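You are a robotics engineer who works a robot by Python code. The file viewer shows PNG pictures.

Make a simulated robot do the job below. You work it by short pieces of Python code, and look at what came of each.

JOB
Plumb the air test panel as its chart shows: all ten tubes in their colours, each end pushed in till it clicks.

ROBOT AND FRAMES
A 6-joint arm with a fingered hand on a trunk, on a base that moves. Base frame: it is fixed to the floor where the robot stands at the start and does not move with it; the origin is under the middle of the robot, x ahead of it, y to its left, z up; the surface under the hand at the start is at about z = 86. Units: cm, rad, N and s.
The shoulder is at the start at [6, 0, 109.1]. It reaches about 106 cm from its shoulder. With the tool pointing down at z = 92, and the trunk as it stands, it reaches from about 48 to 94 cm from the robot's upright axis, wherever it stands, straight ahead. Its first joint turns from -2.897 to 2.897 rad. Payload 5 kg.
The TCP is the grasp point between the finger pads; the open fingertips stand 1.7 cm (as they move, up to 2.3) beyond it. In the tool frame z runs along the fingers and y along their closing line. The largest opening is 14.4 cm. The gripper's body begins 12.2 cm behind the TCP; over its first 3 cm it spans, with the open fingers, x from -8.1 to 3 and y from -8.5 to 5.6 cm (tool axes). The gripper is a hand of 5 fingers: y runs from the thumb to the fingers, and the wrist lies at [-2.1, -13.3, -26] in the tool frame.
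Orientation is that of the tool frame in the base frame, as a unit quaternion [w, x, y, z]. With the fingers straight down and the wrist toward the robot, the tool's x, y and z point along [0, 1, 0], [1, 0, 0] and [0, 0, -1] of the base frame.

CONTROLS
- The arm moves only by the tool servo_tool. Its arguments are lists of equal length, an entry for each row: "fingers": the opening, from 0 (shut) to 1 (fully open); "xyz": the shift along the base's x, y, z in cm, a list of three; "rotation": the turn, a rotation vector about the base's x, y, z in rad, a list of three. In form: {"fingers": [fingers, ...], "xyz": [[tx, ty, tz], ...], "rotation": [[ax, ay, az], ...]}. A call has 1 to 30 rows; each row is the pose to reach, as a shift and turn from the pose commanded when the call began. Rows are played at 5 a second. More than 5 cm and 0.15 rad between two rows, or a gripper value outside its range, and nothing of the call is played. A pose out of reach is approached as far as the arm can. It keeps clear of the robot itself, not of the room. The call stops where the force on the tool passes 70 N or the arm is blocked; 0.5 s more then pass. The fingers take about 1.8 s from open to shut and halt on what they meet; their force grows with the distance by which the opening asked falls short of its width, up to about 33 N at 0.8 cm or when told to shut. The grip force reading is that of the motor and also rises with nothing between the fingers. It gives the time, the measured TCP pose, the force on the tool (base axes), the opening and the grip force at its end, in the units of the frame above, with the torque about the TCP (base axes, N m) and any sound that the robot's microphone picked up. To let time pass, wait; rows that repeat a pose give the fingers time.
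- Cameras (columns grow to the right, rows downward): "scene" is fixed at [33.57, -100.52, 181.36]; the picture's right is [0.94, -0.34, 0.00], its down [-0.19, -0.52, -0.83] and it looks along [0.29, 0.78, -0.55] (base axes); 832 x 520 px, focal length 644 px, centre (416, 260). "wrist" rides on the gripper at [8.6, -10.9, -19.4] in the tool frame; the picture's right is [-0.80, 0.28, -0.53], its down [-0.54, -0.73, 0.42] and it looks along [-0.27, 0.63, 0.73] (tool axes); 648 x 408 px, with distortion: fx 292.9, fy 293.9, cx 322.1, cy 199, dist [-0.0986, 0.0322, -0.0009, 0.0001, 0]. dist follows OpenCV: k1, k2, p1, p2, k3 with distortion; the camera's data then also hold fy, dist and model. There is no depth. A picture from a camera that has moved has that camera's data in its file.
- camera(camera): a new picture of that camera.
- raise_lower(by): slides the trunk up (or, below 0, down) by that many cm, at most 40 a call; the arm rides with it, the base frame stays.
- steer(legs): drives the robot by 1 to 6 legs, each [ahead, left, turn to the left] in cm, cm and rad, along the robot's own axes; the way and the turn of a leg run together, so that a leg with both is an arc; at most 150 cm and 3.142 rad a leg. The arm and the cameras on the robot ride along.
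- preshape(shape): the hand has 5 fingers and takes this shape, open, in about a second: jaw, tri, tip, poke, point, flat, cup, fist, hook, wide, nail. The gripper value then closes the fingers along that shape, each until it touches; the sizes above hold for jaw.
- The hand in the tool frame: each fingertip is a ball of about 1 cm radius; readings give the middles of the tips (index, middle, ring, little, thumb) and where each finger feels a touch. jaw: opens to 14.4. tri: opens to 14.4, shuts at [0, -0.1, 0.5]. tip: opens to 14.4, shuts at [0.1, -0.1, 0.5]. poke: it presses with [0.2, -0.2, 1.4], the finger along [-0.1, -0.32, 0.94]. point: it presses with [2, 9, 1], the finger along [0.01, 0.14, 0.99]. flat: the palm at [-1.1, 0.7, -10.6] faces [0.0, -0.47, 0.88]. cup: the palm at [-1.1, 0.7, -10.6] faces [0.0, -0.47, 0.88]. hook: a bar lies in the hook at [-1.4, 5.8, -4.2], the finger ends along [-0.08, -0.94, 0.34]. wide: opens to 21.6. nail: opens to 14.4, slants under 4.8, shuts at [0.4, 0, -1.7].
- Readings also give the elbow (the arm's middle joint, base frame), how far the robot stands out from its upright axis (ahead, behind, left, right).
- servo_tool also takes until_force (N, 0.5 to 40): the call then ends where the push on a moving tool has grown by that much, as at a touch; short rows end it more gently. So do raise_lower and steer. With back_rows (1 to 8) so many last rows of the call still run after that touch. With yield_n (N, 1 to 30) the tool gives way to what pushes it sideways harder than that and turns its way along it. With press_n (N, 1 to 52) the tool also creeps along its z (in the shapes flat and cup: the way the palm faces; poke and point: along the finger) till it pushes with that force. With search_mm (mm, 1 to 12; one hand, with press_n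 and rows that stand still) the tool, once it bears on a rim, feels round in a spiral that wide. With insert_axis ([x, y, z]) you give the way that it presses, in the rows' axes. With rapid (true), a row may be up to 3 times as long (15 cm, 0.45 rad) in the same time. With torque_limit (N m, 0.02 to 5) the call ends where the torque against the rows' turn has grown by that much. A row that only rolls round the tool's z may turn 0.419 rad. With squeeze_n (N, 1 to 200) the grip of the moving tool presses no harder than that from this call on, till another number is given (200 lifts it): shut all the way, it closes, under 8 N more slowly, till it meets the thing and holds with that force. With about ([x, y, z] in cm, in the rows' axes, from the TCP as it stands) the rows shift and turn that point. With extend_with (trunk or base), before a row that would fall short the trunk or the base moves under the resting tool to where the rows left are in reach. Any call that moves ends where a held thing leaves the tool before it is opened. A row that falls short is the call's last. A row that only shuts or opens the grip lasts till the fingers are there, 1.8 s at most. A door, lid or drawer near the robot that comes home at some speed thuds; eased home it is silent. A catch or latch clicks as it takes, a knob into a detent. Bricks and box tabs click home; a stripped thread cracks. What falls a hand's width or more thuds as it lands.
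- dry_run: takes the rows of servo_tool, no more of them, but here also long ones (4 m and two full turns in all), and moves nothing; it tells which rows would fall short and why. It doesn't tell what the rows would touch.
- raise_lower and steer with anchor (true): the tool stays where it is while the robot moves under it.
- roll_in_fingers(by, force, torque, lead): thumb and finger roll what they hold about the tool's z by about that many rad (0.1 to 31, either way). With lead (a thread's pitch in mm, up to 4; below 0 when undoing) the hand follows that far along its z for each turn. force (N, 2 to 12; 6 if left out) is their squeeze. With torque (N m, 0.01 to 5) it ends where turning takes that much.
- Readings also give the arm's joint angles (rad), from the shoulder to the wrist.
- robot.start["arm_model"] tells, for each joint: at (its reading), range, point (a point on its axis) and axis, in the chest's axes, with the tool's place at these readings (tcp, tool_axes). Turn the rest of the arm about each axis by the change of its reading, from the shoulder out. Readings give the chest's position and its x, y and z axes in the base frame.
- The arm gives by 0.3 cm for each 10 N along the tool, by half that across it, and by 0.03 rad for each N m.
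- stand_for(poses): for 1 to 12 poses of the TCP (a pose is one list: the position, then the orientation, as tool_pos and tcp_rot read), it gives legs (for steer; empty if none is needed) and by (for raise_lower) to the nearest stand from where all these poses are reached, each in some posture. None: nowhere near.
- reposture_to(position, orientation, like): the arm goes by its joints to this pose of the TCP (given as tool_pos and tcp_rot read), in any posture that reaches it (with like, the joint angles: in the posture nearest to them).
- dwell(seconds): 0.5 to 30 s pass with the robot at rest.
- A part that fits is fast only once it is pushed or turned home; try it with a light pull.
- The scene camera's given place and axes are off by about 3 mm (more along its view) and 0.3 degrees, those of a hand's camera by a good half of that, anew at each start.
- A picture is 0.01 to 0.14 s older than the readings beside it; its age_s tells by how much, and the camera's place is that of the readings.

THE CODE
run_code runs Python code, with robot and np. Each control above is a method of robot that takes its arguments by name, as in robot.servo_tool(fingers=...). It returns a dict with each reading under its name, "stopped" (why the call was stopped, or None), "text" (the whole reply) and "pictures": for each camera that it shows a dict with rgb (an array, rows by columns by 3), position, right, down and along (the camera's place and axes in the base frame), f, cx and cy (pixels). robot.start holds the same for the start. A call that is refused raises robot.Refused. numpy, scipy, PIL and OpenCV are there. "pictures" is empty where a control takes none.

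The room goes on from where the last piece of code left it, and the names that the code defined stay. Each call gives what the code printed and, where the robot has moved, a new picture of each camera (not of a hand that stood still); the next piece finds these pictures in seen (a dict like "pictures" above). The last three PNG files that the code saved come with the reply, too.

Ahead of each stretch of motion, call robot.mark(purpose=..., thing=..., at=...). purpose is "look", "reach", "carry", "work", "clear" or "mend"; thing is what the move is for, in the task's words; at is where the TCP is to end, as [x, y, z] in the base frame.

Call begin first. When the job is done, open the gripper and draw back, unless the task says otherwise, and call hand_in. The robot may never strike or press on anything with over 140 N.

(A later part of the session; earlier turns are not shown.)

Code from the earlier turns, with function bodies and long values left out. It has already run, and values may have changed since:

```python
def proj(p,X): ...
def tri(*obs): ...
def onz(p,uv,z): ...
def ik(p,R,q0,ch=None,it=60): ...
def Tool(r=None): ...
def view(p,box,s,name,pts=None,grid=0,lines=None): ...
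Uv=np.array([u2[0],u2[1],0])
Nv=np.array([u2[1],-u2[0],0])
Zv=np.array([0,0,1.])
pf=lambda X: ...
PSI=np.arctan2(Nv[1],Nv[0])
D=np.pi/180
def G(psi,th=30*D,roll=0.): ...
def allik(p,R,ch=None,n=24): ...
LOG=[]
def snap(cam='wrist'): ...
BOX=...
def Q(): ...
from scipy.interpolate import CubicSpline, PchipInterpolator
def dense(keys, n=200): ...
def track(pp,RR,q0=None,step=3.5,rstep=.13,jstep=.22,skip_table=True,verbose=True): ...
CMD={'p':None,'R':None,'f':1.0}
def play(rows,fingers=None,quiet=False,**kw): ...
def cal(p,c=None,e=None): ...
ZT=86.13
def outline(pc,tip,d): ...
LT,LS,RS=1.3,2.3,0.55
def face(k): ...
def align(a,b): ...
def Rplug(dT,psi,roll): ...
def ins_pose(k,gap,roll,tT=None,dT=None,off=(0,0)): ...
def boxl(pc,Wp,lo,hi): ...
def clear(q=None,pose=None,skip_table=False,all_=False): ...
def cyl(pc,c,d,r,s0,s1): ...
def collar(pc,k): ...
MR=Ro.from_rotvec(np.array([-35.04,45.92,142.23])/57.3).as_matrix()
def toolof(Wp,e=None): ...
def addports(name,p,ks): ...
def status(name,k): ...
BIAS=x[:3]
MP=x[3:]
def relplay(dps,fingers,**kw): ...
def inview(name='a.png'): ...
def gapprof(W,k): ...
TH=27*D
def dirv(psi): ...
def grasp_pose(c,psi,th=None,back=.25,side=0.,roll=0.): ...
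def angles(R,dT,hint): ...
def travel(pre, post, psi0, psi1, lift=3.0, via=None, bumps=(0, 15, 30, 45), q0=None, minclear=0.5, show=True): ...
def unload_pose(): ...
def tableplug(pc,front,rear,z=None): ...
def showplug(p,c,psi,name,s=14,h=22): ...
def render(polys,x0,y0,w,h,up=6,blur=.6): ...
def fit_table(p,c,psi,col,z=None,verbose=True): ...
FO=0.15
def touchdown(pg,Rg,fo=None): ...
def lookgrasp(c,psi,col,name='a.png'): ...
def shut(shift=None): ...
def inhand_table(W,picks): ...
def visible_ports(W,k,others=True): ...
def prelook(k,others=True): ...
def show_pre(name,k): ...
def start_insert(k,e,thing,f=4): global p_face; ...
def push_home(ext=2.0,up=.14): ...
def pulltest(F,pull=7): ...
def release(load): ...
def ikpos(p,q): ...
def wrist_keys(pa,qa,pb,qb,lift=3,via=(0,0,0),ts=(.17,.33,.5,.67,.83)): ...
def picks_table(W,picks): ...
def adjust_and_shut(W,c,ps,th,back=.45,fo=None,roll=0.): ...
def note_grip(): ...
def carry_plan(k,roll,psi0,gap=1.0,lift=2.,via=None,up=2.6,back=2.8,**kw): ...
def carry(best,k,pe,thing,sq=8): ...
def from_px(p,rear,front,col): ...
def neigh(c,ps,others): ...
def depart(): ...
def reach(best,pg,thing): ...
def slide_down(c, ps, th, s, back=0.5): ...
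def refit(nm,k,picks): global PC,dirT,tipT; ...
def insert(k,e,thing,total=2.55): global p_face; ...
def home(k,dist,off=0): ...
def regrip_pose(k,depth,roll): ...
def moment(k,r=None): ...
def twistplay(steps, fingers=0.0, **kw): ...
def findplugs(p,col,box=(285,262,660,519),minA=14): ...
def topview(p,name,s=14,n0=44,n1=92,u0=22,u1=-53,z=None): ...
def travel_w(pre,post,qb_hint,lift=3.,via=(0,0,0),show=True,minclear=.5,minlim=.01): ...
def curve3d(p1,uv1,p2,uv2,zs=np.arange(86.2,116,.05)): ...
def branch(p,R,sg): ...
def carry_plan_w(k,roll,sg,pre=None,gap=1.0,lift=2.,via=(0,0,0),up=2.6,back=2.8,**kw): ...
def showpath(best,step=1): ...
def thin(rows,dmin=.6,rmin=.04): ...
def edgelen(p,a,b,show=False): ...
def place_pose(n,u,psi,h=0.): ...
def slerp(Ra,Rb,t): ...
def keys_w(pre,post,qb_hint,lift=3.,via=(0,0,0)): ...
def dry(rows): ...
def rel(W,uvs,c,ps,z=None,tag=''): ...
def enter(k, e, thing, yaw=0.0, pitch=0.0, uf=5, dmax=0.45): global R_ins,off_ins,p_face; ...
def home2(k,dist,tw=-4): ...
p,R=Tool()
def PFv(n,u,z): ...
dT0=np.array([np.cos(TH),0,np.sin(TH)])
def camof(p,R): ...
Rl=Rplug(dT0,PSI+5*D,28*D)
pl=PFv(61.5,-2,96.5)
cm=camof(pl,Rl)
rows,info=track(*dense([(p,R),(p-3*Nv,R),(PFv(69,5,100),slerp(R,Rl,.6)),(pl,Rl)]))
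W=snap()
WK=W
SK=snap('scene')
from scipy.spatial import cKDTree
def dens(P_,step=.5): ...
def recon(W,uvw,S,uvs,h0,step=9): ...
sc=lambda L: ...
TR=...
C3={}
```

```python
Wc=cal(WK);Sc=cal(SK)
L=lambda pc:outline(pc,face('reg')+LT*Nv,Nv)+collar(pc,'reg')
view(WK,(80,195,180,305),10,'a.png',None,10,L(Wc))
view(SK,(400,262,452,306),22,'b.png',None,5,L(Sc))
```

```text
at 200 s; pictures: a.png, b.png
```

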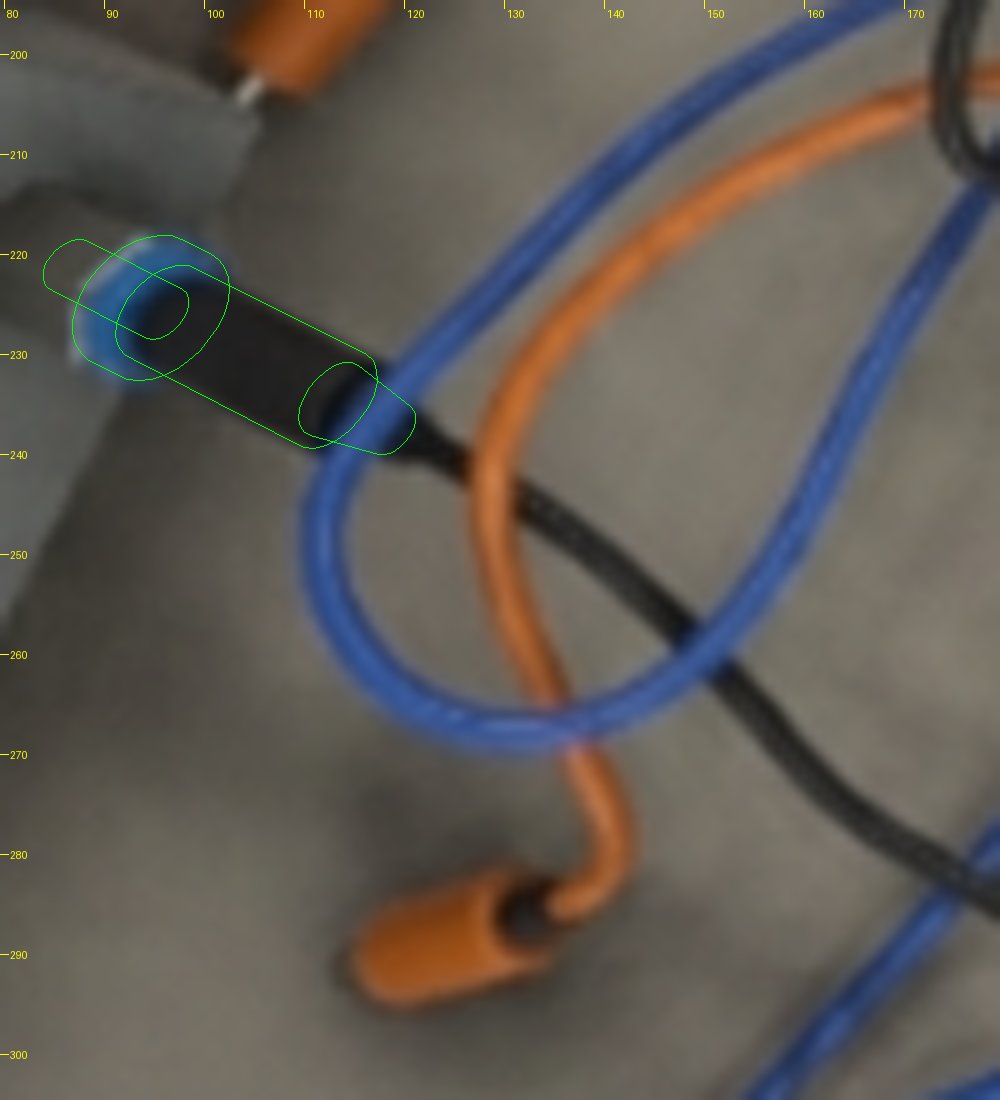

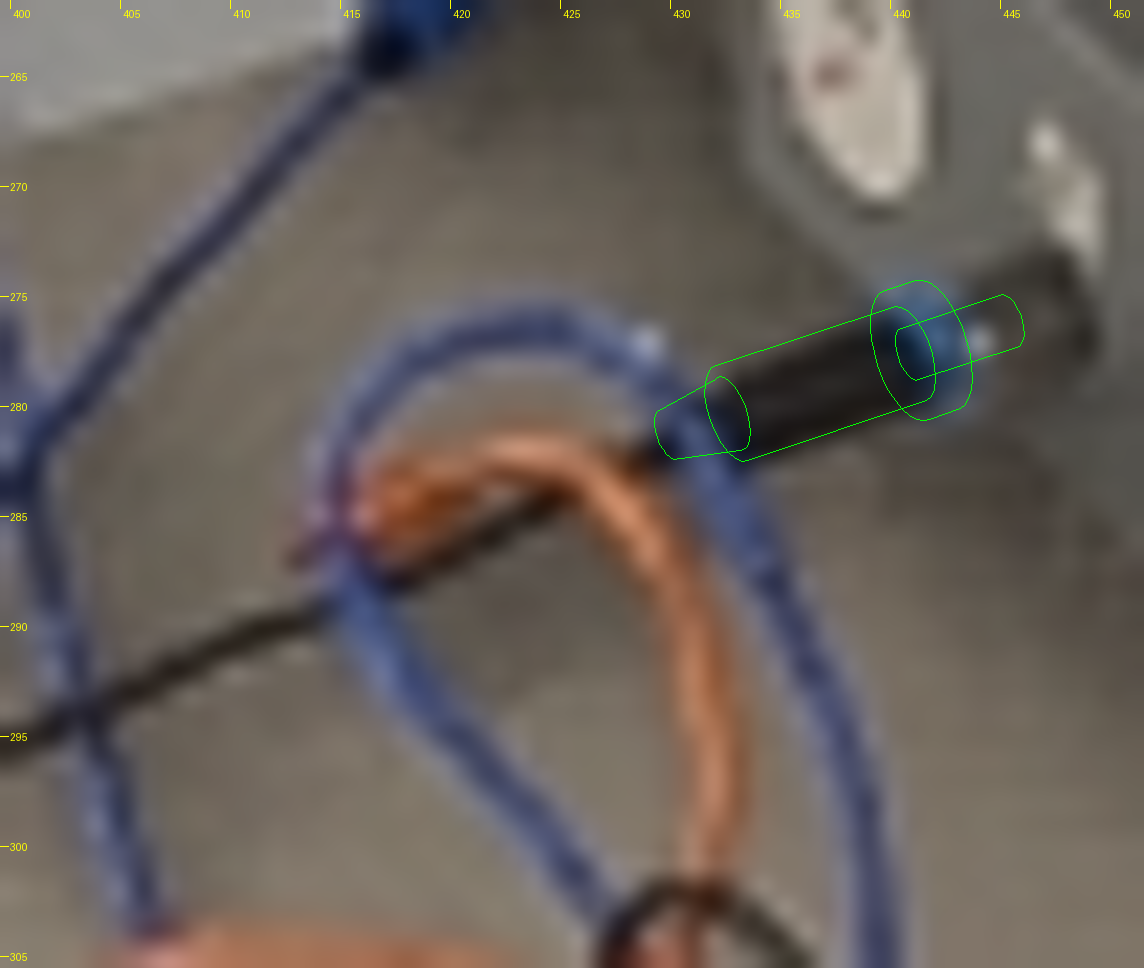

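```python
Xa=curve3d(WK,[(a-.6,b-.6) for a,b in [(130,222),(118,234),(112.3,243),(112,251),(115,259),(121,264.7),(131,267.6),(141,266),(150,260),(158,249)]],SK,[(437,294),(433.5,285),(430.5,279.7),(427,277),(423.5,276.3),(419,277.5),(416,280.5),(414.7,285),(416,289.5),(420,295),(426,302)],zs=np.arange(89.5,94,.05))
Xo=curve3d(WK,[(a-.6,b-.6) for a,b in [(150,215),(134,228),(128.5,243),(131,256),(136,268),(141,279),(138,285),(132,286.3)]],SK,[(431.5,300),(431.3,292),(429,285.5),(425.5,282.3),(422,282.4),(420,283.5)],zs=np.arange(88,93,.05))
print(tri((cal(WK),(131.5,285.8)),(cal(SK),(420.3,283.6))),tri((cal(WK),(117,290)),(cal(SK),(415,286))))
```

```text
(129.4, 221.4) [82.1  2.1 91.4] 0.0
(117.4, 233.4) [81.   3.3 93.7] 0.0
(111.7, 242.4) [82.7  4.8 91.6] 0.2
(111.4, 250.4) [81.6  5.3 92.5] 0.0
(114.4, 258.4) [81.   5.9 92.4] 0.0
(120.4, 264.09999999999997) [80.2  6.2 92.2] 0.1
(130.4, 267.0) [79.4  6.1 91.7] 0.1
(140.4, 265.4) [78.8  5.7 91.1] 0.1
(149.4, 259.4) [78.5  4.9 90.5] 0.0
(157.4, 248.4) [77.8  3.4 91.3] 0.0
(149.4, 214.4) [80.3  0.6 91.3] 0.1
(133.4, 227.4) [80.8  2.4 92. ] 0.3
(127.9, 242.4) [80.7  4.  92. ] 0.0
(130.4, 255.4) [80.3  5.2 91.2] 0.0
(135.4, 267.4) [80.1  6.5 89.7] 2.8
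(140.4, 278.4) [79.8  7.8 88.3] 7.0
(137.4, 284.4) [80.   8.6 88. ] 7.4
(131.4, 285.7) [80.6  9.1 88. ] 5.6
(array([79.11, 22.66, 87.43]), [0.69, 0.69]) (array([79.24, 23.97, 86.78]), [0.6, 0.6])
at 200 s; pictures: none, as the robot has not moved
```

```python
H=PFv(80.3,6.15,92.25);HC=np.array([.35,-.1,-1.4])
def hook_pose(H,psi,th=TH,roll=0.,hc=None):
    R=G(psi,th,roll);return H-R@(HC if hc is None else hc)-BIAS,R
for ps_ in (15,25,35,45):
    for ro in (0,10):
        p_,R_=hook_pose(H,ps_*D,TH,ro*D)
        print(ps_,ro,[(q.round(2),clear(q,all_=True)[:3]) for q in allik(p_,R_) if q[5]>0])
print(BOX)
```

```text
15 0 [(array([-0.72,  0.75,  0.  ,  1.62, -1.31,  1.16,  2.54]), [(0.8, 'board:wrist'), (0.9, 'reg:idx'), (1.4, 'post:wrist')])]
15 10 [(array([-0.66,  0.68,  0.  ,  1.68, -1.15,  0.96,  2.55]), [(0.9, 'reg:idx'), (4.6, 'post:wrist'), (5.0, 'board:wrist')])]
25 0 [(array([-0.7 ,  0.68,  0.  ,  1.73, -1.38,  0.99,  2.56]), [(0.6, 'reg:idx'), (2.6, 'post:wrist'), (3.0, 'board:wrist')])]
25 10 [(array([-0.63,  0.63,  0.  ,  1.77, -1.19,  0.8 ,  2.52]), [(0.6, 'reg:idx'), (5.2, 'shoeA:kn1'), (5.5, 'parts:idx')])]
35 0 [(array([-0.66,  0.63,  0.  ,  1.83, -1.49,  0.82,  2.6 ]), [(0.4, 'reg:idx'), (4.4, 'shoeA:kn1'), (4.9, 'parts:kn1')])]
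35 10 [(array([-0.59,  0.59,  0.  ,  1.84, -1.24,  0.64,  2.48]), [(0.4, 'reg:idx'), (4.4, 'parts:kn1'), (4.4, 'shoeA:kn1')])]
45 0 [(array([-0.61,  0.59,  0.  ,  1.91, -1.62,  0.65,  2.66]), [(0.1, 'reg:idx'), (3.7, 'shoeA:kn1'), (4.0, 'parts:kn1')])]
45 10 [(array([-0.54,  0.56,  0.  ,  1.88, -1.28,  0.48,  2.43]), [(0.1, 'reg:idx'), (3.4, 'parts:kn1'), (3.7, 'shoeA:kn1')])]
{'table': ((46.7, -51.5, 80), (100.8, 20, 85.53)), 'panel': ((90.5, -51, 85), (95, 20, 156)), 'parts': ((86.8, -46.5, 88), (92, 15.5, 116)), 'board': ((56.5, 22.85, 104), (101, 120, 108.6)), 'post': ((56.3, 22.85, 0), (60.3, 27, 200)), 'board2': ((56.5, 22.85, 150), (101, 120, 160))}
at 200 s; pictures: none, as the robot has not moved
```

```python
ph,Rh=hook_pose(H,22*D,TH,2*D);p,R=Tool()
rows,info=track(*dense([(p,R),(PFv(71,2,97.5),slerp(R,Rh,.6)),(ph-1.5*Nv+[0,0,3.6],Rh),(ph+[0,0,2.2],Rh)]))
assert info['ok'] and info['clear'][0]>.8
robot.mark(purpose='reach',thing='loop of a blue tube, to draw it out of the tangle',at=ph.tolist());CMD['p']=None
r=play(rows,.13)
W=snap();W['tool']=toolof(W);pc=cal(W)
view(W,(265,180,395,310),9,'a.png',{'H':proj(pc,H)},10,[proj(pc,Xa[[0,3,4,5,6,7,8]])])
```

```text
{'ok': True, 'n': 9, 'lim': 0.13, 'minj6': 0.53, 'clear': (1.7, 'reg:idx'), 'qend': array([-0.69,  0.65,  0.  ,  1.71, -1.31,  1.02,  2.5 ])}
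t=202.5 pos=[78.4, 19.37, 93.14] F=[1.3, 0.1, 0.3] T=[0.02, 0.02, 0.0] w=2.01 g=0.1 q=[-0.695, 0.641, 0.0, 1.712, -1.295, 1.028, 2.492] stop=None | joints allow a turn about the tool's z of: [2.094, -1.222]
at 202 s; pictures: scene, wrist, a.png
```

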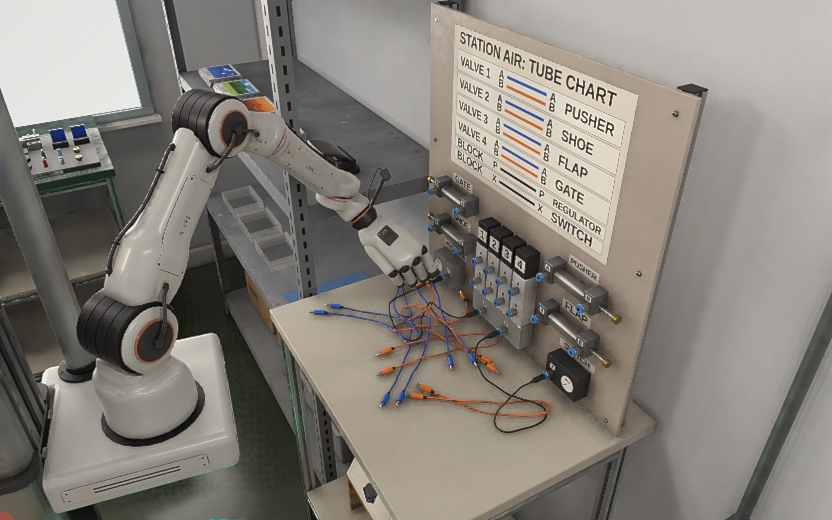

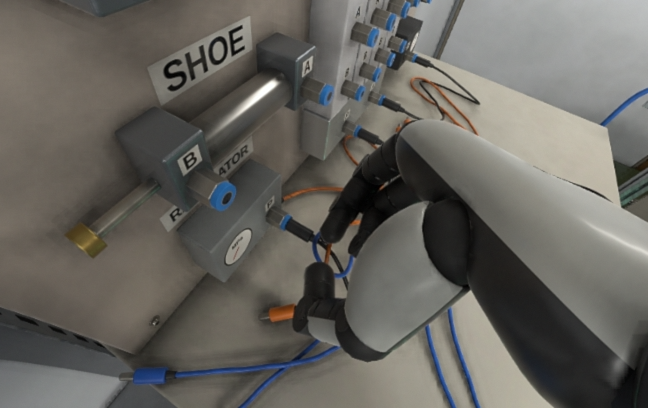

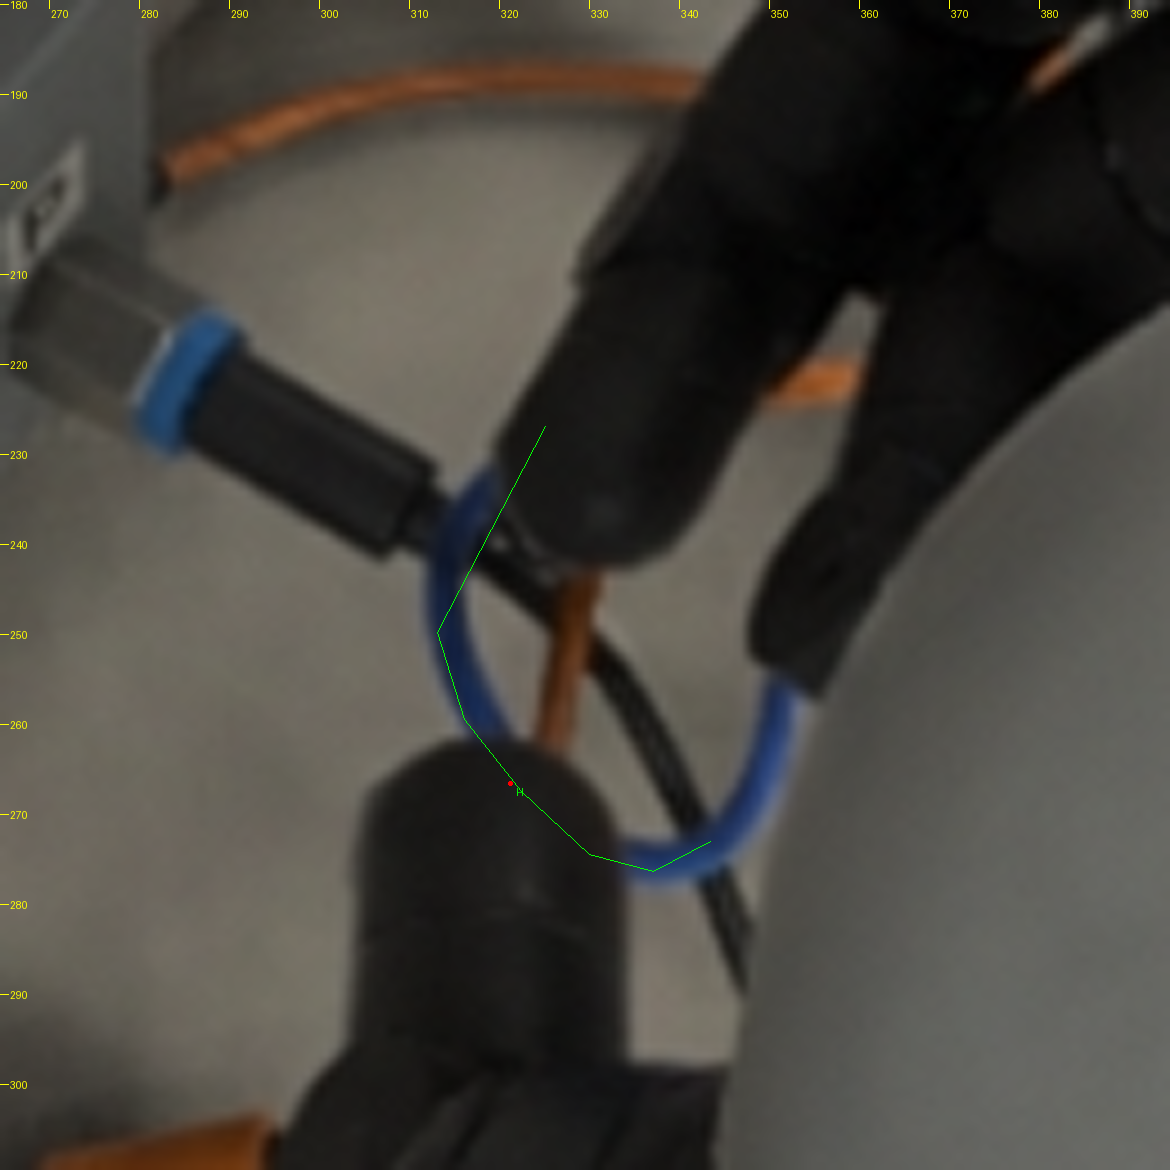

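```python
o_=lambda L:[(a-.6,b-.6) for a,b in L]
print('orange');Xo=curve3d(W,[(329.3,244),(328.2,250),(327,256),(325.6,262)],WK,o_([(150,215),(140,222),(134,228),(130,235),(128.5,243),(129,250),(131,256),(136,268),(141,279)]),zs=np.arange(88,93.5,.05))
print('black');Xk=curve3d(W,[(320,244),(326,248),(333,255),(338,265),(343,277),(347,287)],WK,o_([(122,239),(133,245),(141,251),(149,259),(156,267),(163,275),(174,282)]),zs=np.arange(88,93.5,.05))
print('blue');Xa=curve3d(W,[(318,233),(314.5,240),(314,247),(316,255),(319,261),(335,275.3),(342,274.6),(348,268),(351,257)],WK,o_([(130,222),(118,234),(112.3,243),(112,251),(115,259),(121,264.7),(131,267.6),(141,266),(150,260),(158,249),(163,238)]),zs=np.arange(88,93.5,.05))
print('o1',pf(tri((cal(W),(261,317.5)),(cal(WK),(114,291)))[0]))
view(W,(245,285,335,345),10,'a.png',None,10)
```

```text
orange
(329.3, 244) [80.8  3.8 91.9] 0.0
(328.2, 250) [80.6  4.3 91.8] 0.1
(327, 256) [80.4  4.8 91.6] 0.2
(325.6, 262) [80.3  5.2 91.3] 0.1
black
(320, 244) [81.5  4.  91.5] 0.1
(326, 248) [80.9  4.1 91.5] 0.1
(333, 255) [80.1  4.2 91.3] 0.1
(338, 265) [79.3  4.6 90.7] 0.2
(343, 277) [78.4  5.1 90.2] 0.2
(347, 287) [77.7  5.6 89.8] 0.0
blue
(318, 233) [82.2  3.3 91.8] 0.0
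(314.5, 240) [82.   4.4 92.4] 0.1
(314, 247) [81.7  5.1 92.5] 0.1
(316, 255) [81.2  5.6 92.5] 0.1
(319, 261) [80.7  5.9 92.5] 0.2
(335, 275.3) [79.   5.9 91.4] 0.0
(342, 274.6) [78.5  5.5 91.5] 0.1
(348, 268) [78.3  5.6 93.4] 0.0
(351, 257) [78.7  2.8 89.8] 0.1
o1 [83.27 11.1  86.5 ]
at 202 s; pictures: a.png
```

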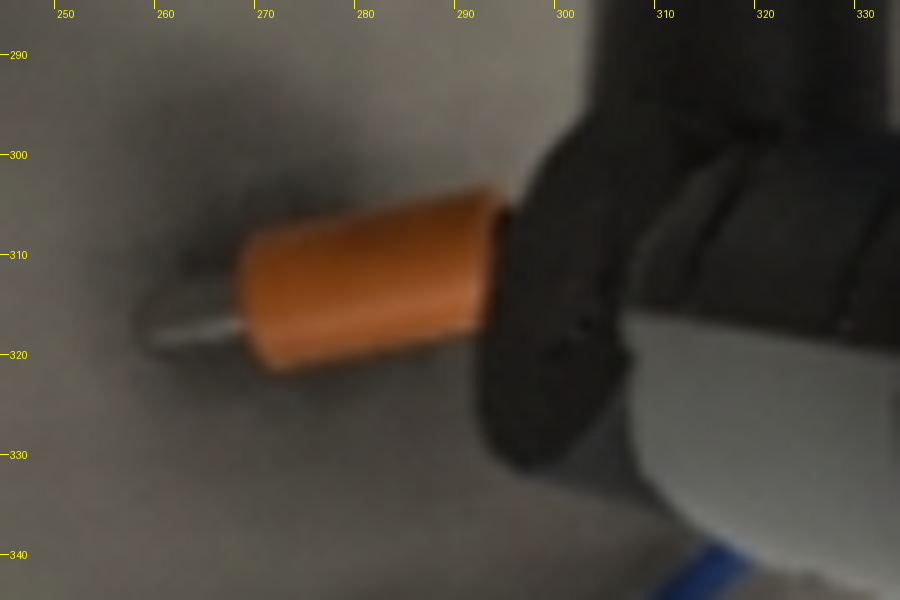

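```python
H=PFv(80.35,6.25,92.0);ph,Rh=hook_pose(H,22*D,TH,2*D)
r=play([(ph+[0,0,z],Rh) for z in (1.6,1.0,.5,.15,0)],.13,until_force=4)
r=relplay([np.zeros(3)]*2,0.0,squeeze_n=8);print(r['fingertips'])
W=snap();view(W,(265,195,385,310),9,'a.png',None,10)
```

```text
t=203.9 pos=[78.3, 19.62, 90.83] F=[0.1, -0.3, 3.0] T=[-0.02, -0.02, 0.02] w=1.89 g=0.0 q=[-0.696, 0.688, 0.0, 1.703, -1.318, 1.005, 2.545] stop=None | joints allow a turn about the tool's z of: [2.094, -1.222]
t=205.6 pos=[78.44, 19.59, 90.69] F=[-0.5, -0.6, 0.1] T=[0.0, -0.02, -0.04] w=0.0 g=8.2 q=[-0.698, 0.688, 0.0, 1.703, -1.319, 1.007, 2.545] stop=None | mean force: [-0.52, -0.93, 1.52] | joints allow a turn about the tool's z of: [2.094, -1.222]
[[0.54, 0.72, -1.54], [-1.2, -0.63, -6.73], [-3.47, -0.98, -7.92], [-5.14, -1.3, -8.91], [0.29, -0.92, -1.61]]
at 206 s; pictures: scene, wrist, a.png
```

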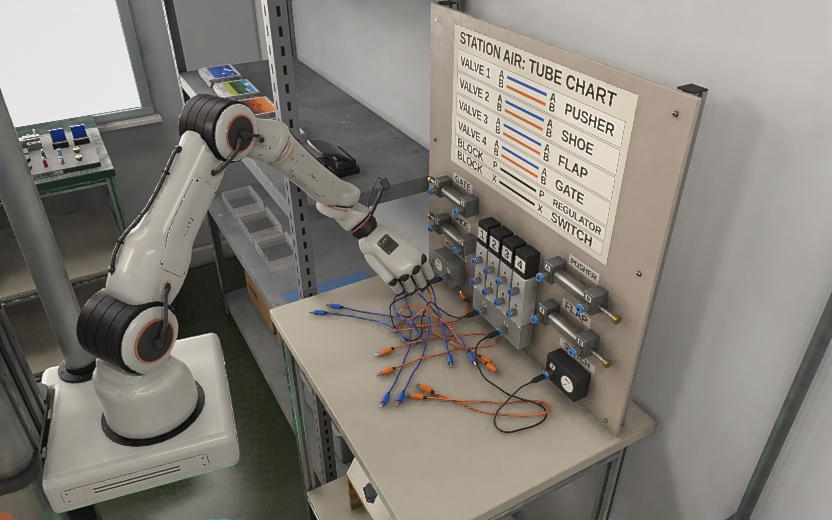

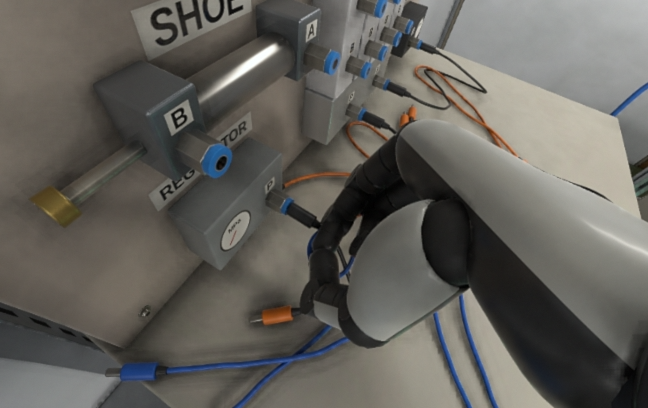

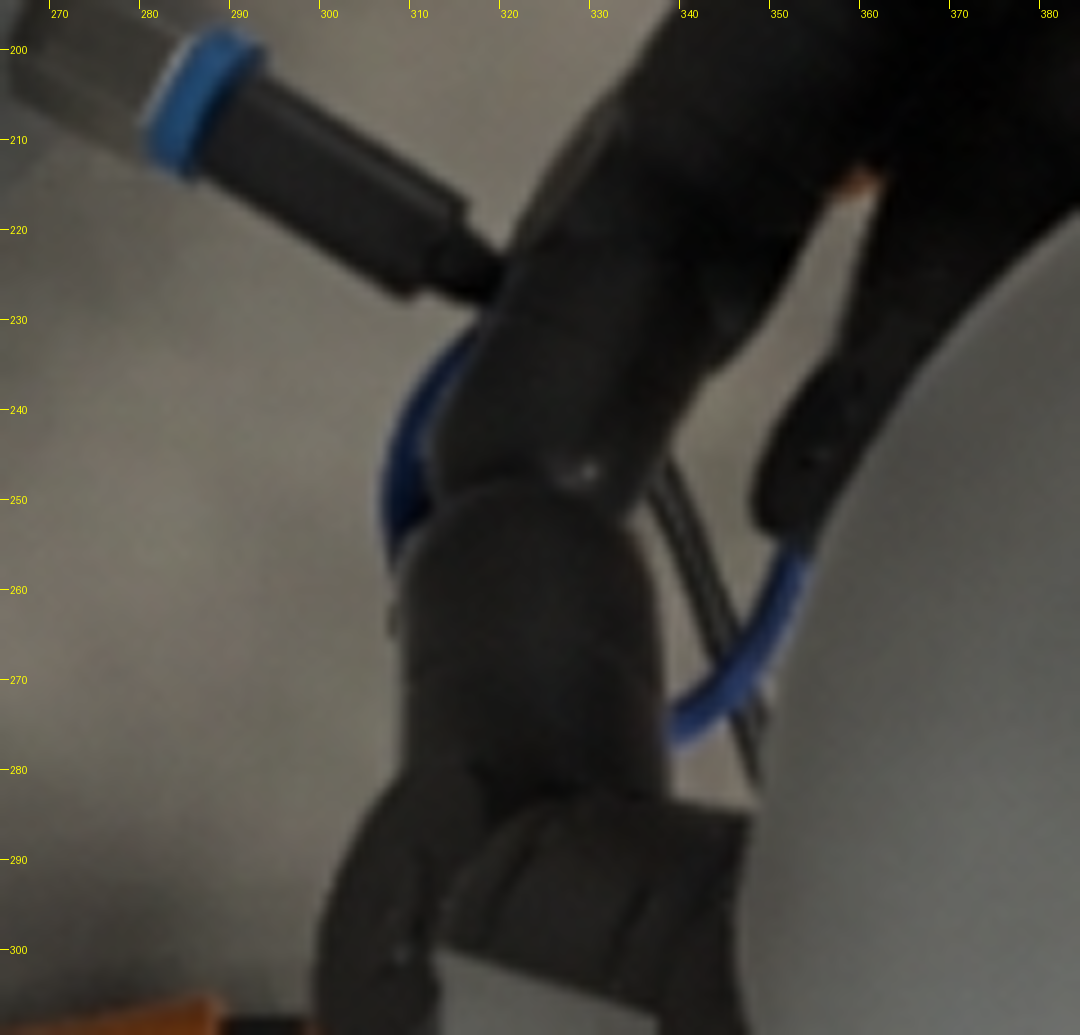

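```python
robot.mark(purpose='mend',thing='loop of a blue tube',at=(ph+[0,0,2.5]).tolist())
r=relplay([[0,0,.5],[0,0,1.3],[0,0,2.1],[0,0,2.5]],[.08,.16,.22,.25])
W=snap();W['tool']=toolof(W);S=snap('scene');view(W,(255,195,385,335),8,'a.png',None,10,[proj(cal(W),Xa[[0,1,2,3,4,5,6,8]])])
view(S,(390,262,470,330),14,'b.png',None,5)
```

```text
t=207.8 pos=[78.25, 19.43, 93.05] F=[-0.5, 0.0, -0.3] T=[0.0, 0.03, 0.0] w=3.19 g=0.1 q=[-0.696, 0.641, 0.0, 1.712, -1.297, 1.03, 2.492] stop=None | joints allow a turn about the tool's z of: [2.094, -1.222]
at 208 s; pictures: scene, wrist, a.png, b.png
```

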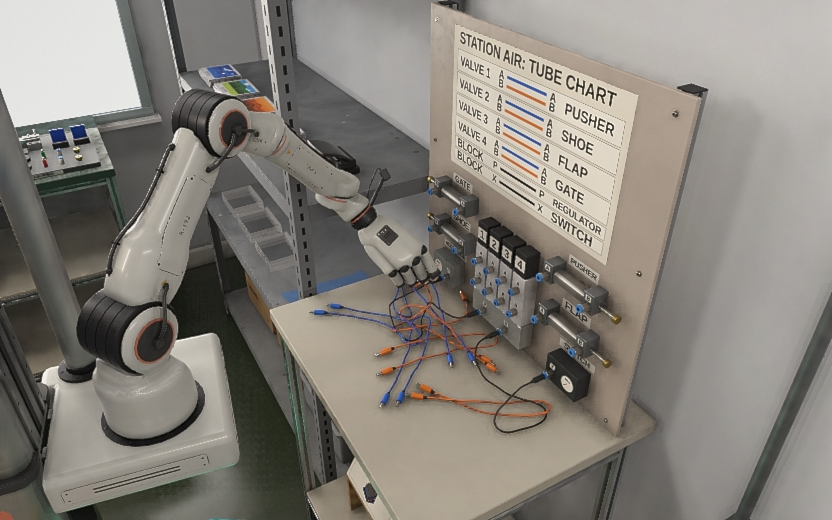

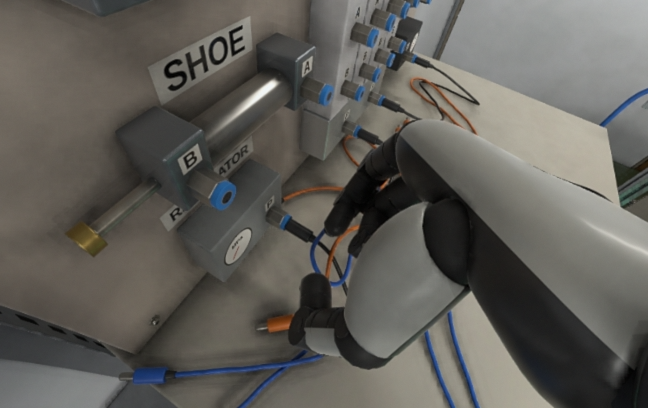

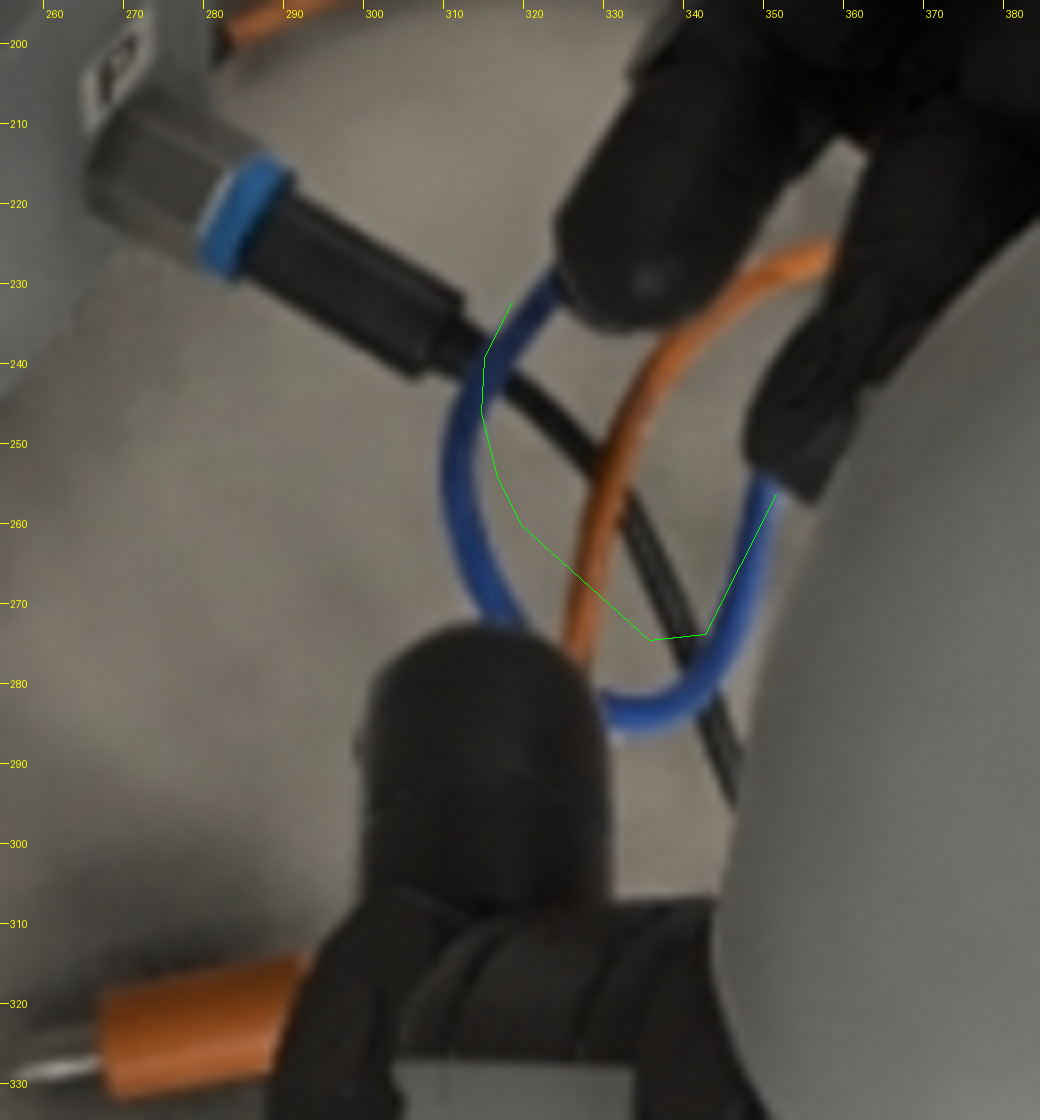

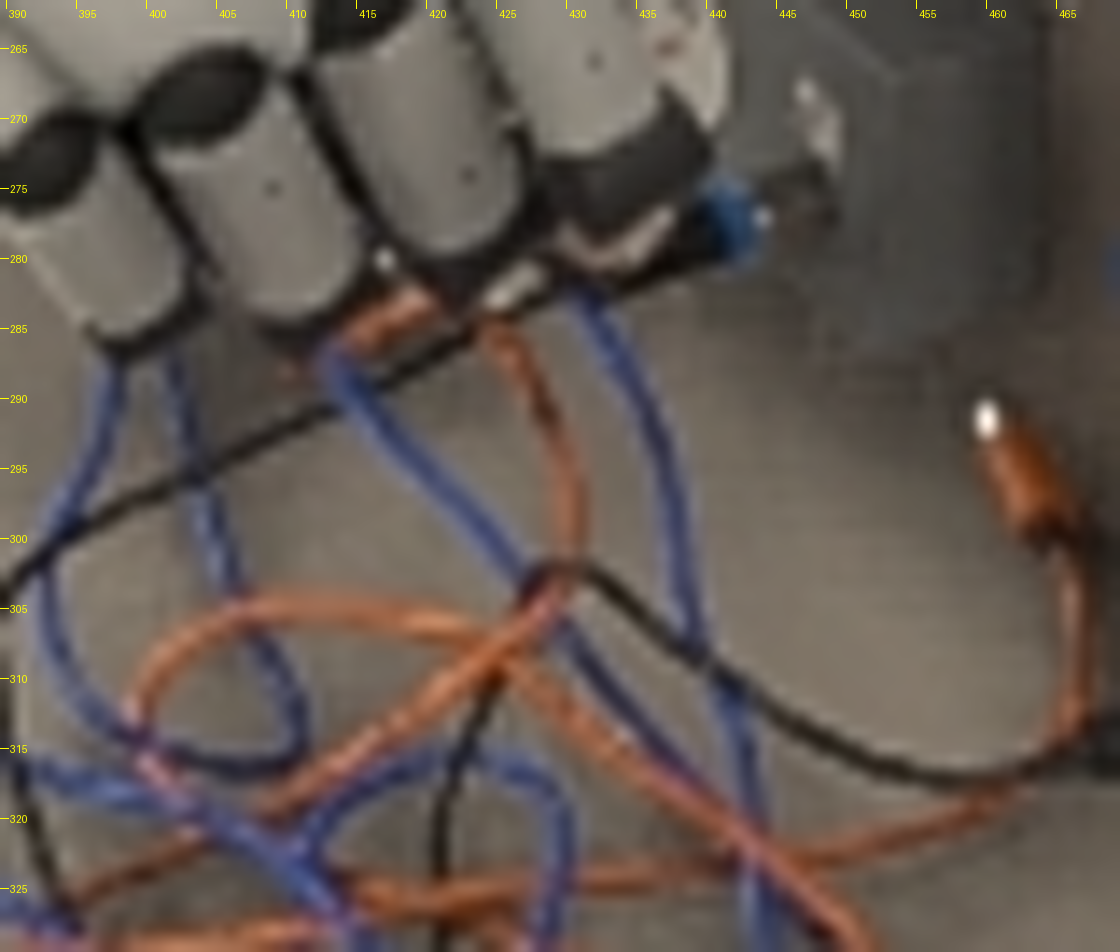

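```python
pc=cal(W)
for uv,z in [((315,241),92.25),((311.5,254),92.6),((313,263),92.65),((318,272),92.5),((324,279),92.2),((333,283.5),91.6),((341,280.5),91.0)]: print(uv,pf(onz(pc,uv,z)).round(2))
for uv,z in [((330,255),91.8),((328,265),91.3),((326,276),90.6)]: print('or',pf(onz(pc,uv,z)).round(2))
H=PFv(80.75,6.85,92.45)
ph,Rh=hook_pose(H,18*D,TH,0,hc=np.array([.2,.3,-2.0]))
for t in ([.42,1.92,-1.6],[.35,-2.0,-1.7]): print(pf(ph+BIAS+Rh@np.array(t)).round(2))
print(clear(ik(ph,Rh,Q())[0],all_=True))
```

```text
(315, 241) [81.96  4.46 92.25]
(311.5, 254) [81.53  5.85 92.6 ]
(313, 263) [81.01  6.5  92.65]
(318, 272) [80.29  6.9  92.5 ]
(324, 279) [79.61  7.04 92.2 ]
(333, 283.5) [78.84  6.75 91.6 ]
(341, 280.5) [78.4   5.91 91.  ]
or [80.26  4.71 91.8 ]
or [80.01  5.39 91.3 ]
or [79.74  6.07 90.6 ]
[81.36  5.3  92.19]
[80.68  9.16 92.25]
[(0.4, 'board:wrist'), (0.4, 'reg:idx'), (1.3, 'post:wrist'), (4.9, 'parts:idx')]
at 208 s; pictures: none, as the robot has not moved
```

```python
Rh=G(23*D,TH,2*D);ph=PFv(80.35,5.45,91.95)-Rh@np.array([.42,1.92,-1.6])-BIAS
print(clear(ik(ph,Rh,Q())[0],all_=True),pf(ph+BIAS+Rh@np.array([.35,-2.,-1.7])))
CMD['p']=None
r=play([(ph+[0,0,z],Rh) for z in (2.2,1.8,1.3,.8,.35,0)],[.18,.14,.13,.13,.13,.13],until_force=4)
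W=snap();view(W,(265,195,385,310),9,'b.png',None,10)
r=relplay([np.zeros(3)]*2,0.0,squeeze_n=8);print(r['fingertips'])
W=snap();view(W,(265,195,385,310),9,'a.png',None,10)
```

```text
[(1.4, 'reg:idx'), (1.6, 'post:wrist'), (2.1, 'board:wrist'), (5.3, 'table:idx')] [79.33  9.23 92.14]
t=210.0 pos=[77.86, 20.47, 90.56] F=[-0.7, -0.1, 1.6] T=[-0.01, 0.02, 0.01] w=1.85 g=0.1 q=[-0.712, 0.689, 0.0, 1.705, -1.321, 1.007, 2.546] stop=None | joints allow a turn about the tool's z of: [2.094, -1.222]
t=211.6 pos=[77.87, 20.46, 90.55] F=[-1.1, -0.8, 0.2] T=[0.0, -0.01, -0.03] w=0.01 g=8.0 q=[-0.712, 0.689, 0.0, 1.705, -1.319, 1.007, 2.548] stop=None | mean force: [-0.51, -0.41, 0.35] | joints allow a turn about the tool's z of: [2.094, -1.222]
[[0.55, 0.88, -1.46], [-1.22, -0.57, -6.72], [-3.49, -0.97, -7.87], [-5.12, -1.16, -8.77], [0.33, -1.08, -1.7]]
at 212 s; pictures: scene, wrist, b.png, a.png
```

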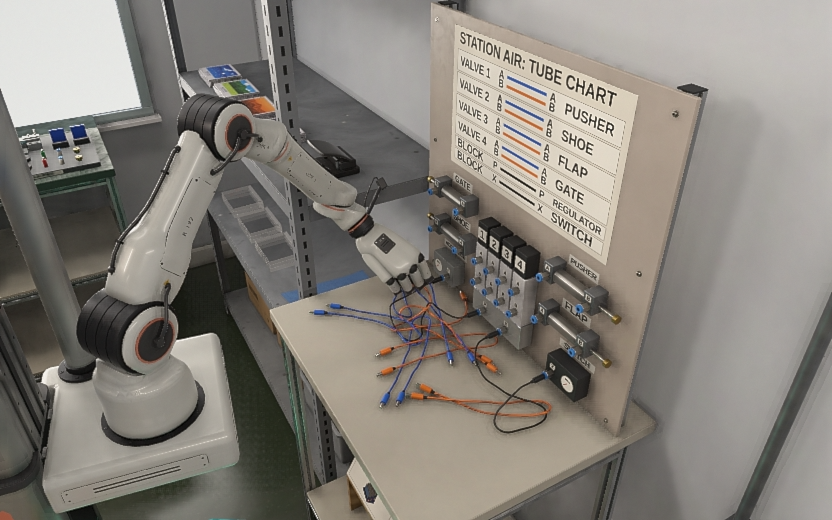

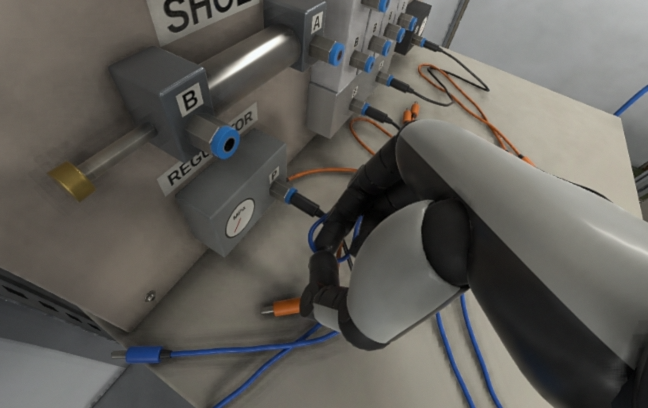

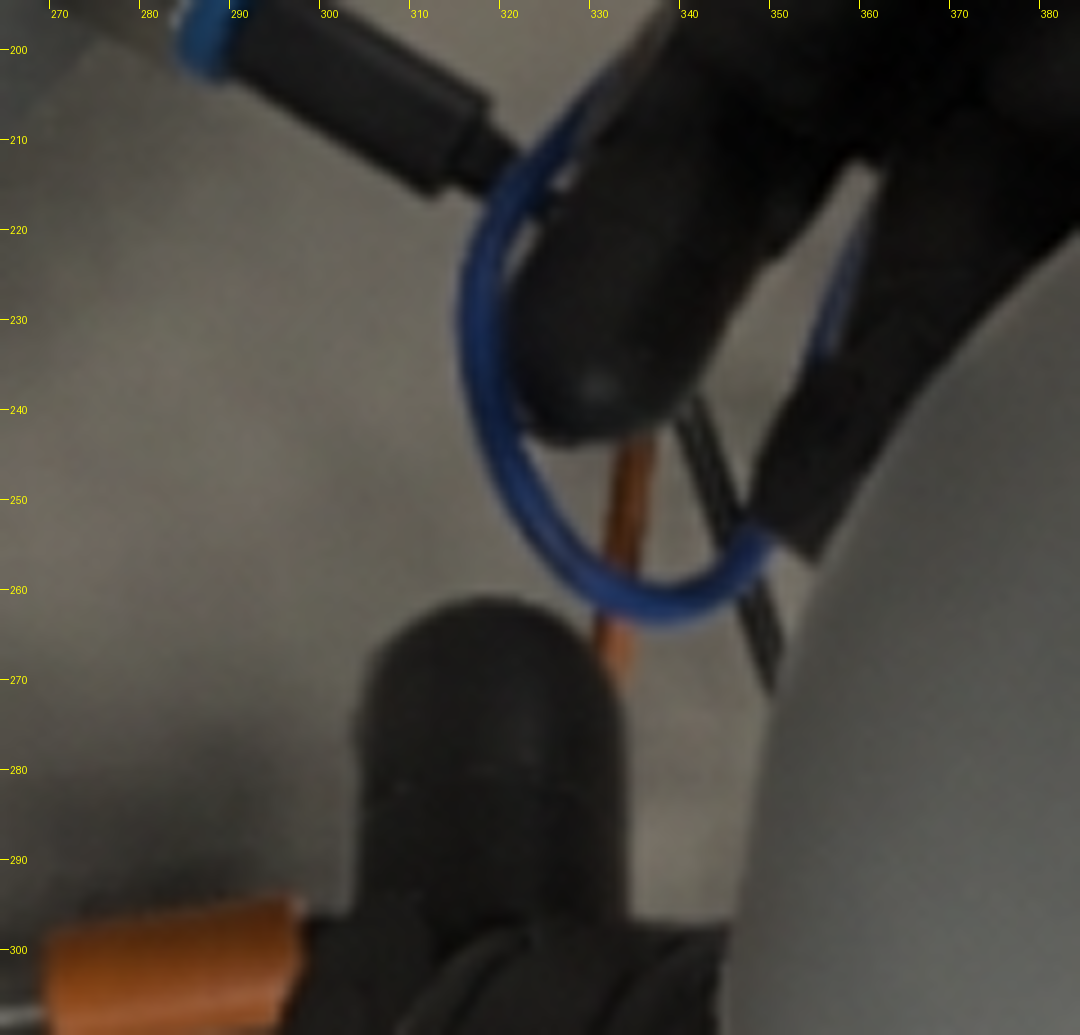

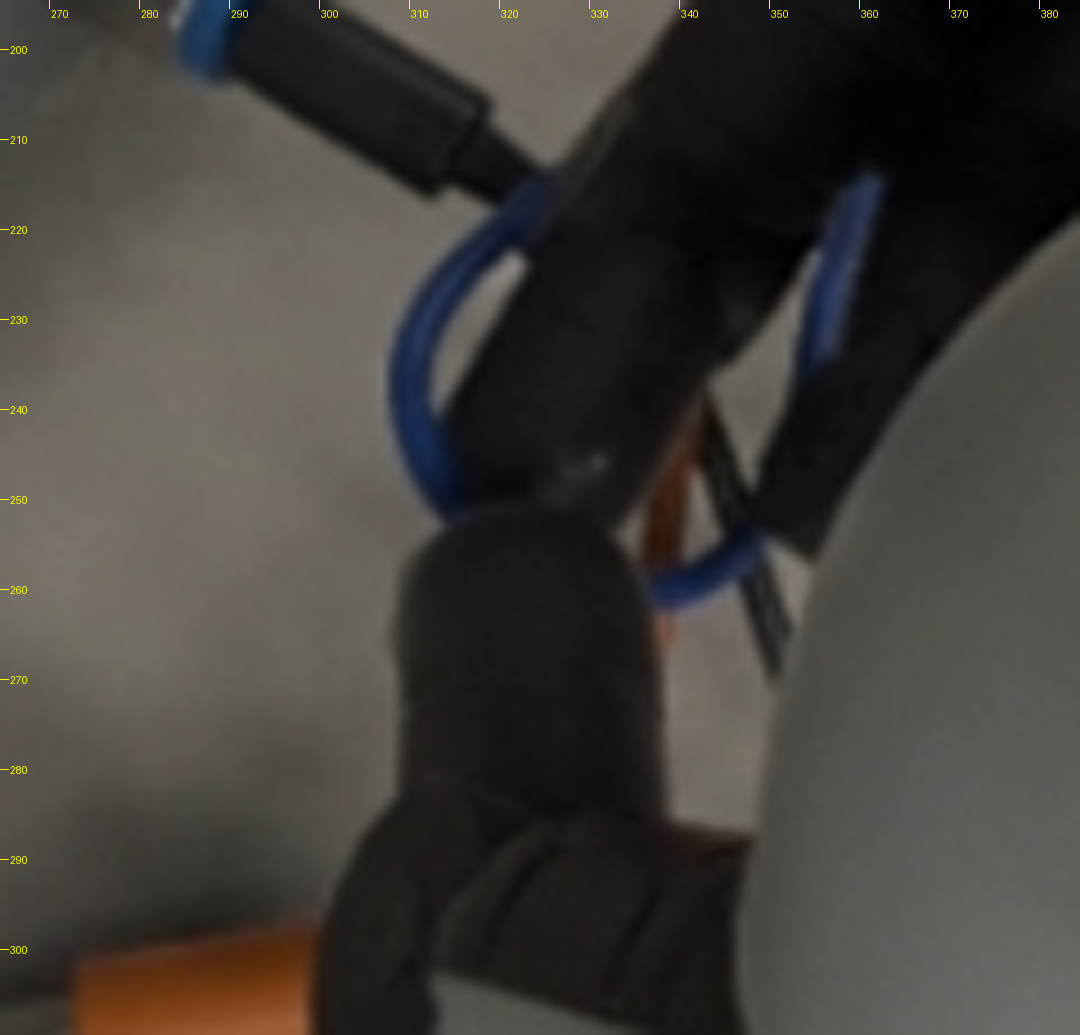

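```python
p,R=Tool();R1=G(28*D,TH,10*D)
rows,info=track(*dense([(p,R),(p+[0,0,2]-.3*Nv,R),(PFv(76.5,6,101),R1)]),step=1.4)
robot.mark(purpose='work',thing='blue tube: draw it out of the tangle',at=PFv(72,2,122).tolist());CMD['p']=None
r=play(rows,0.0);print(r['fingertips'])
S=snap('scene');view(S,(330,190,540,400),5.5,'a.png')
```

```text
{'ok': True, 'n': 11, 'lim': 0.45, 'minj6': 0.88, 'clear': (1.3, 'reg:idx'), 'qend': array([-0.65,  0.35,  0.  ,  1.89, -1.09,  0.88,  2.3 ])}
t=214.3 pos=[74.41, 18.51, 100.96] F=[-0.4, -0.1, 0.2] T=[0.05, -0.02, 0.0] w=0.01 g=7.9 q=[-0.651, 0.353, 0.0, 1.897, -1.1, 0.885, 2.306] stop=None | joints allow a turn about the tool's z of: [2.443, -0.873]
[[0.45, 0.74, -1.51], [-1.22, -0.36, -8.28], [-3.5, -0.61, -9.3], [-5.24, -0.79, -9.95], [0.33, -1.08, -1.7]]
at 214 s; pictures: scene, wrist, a.png
```

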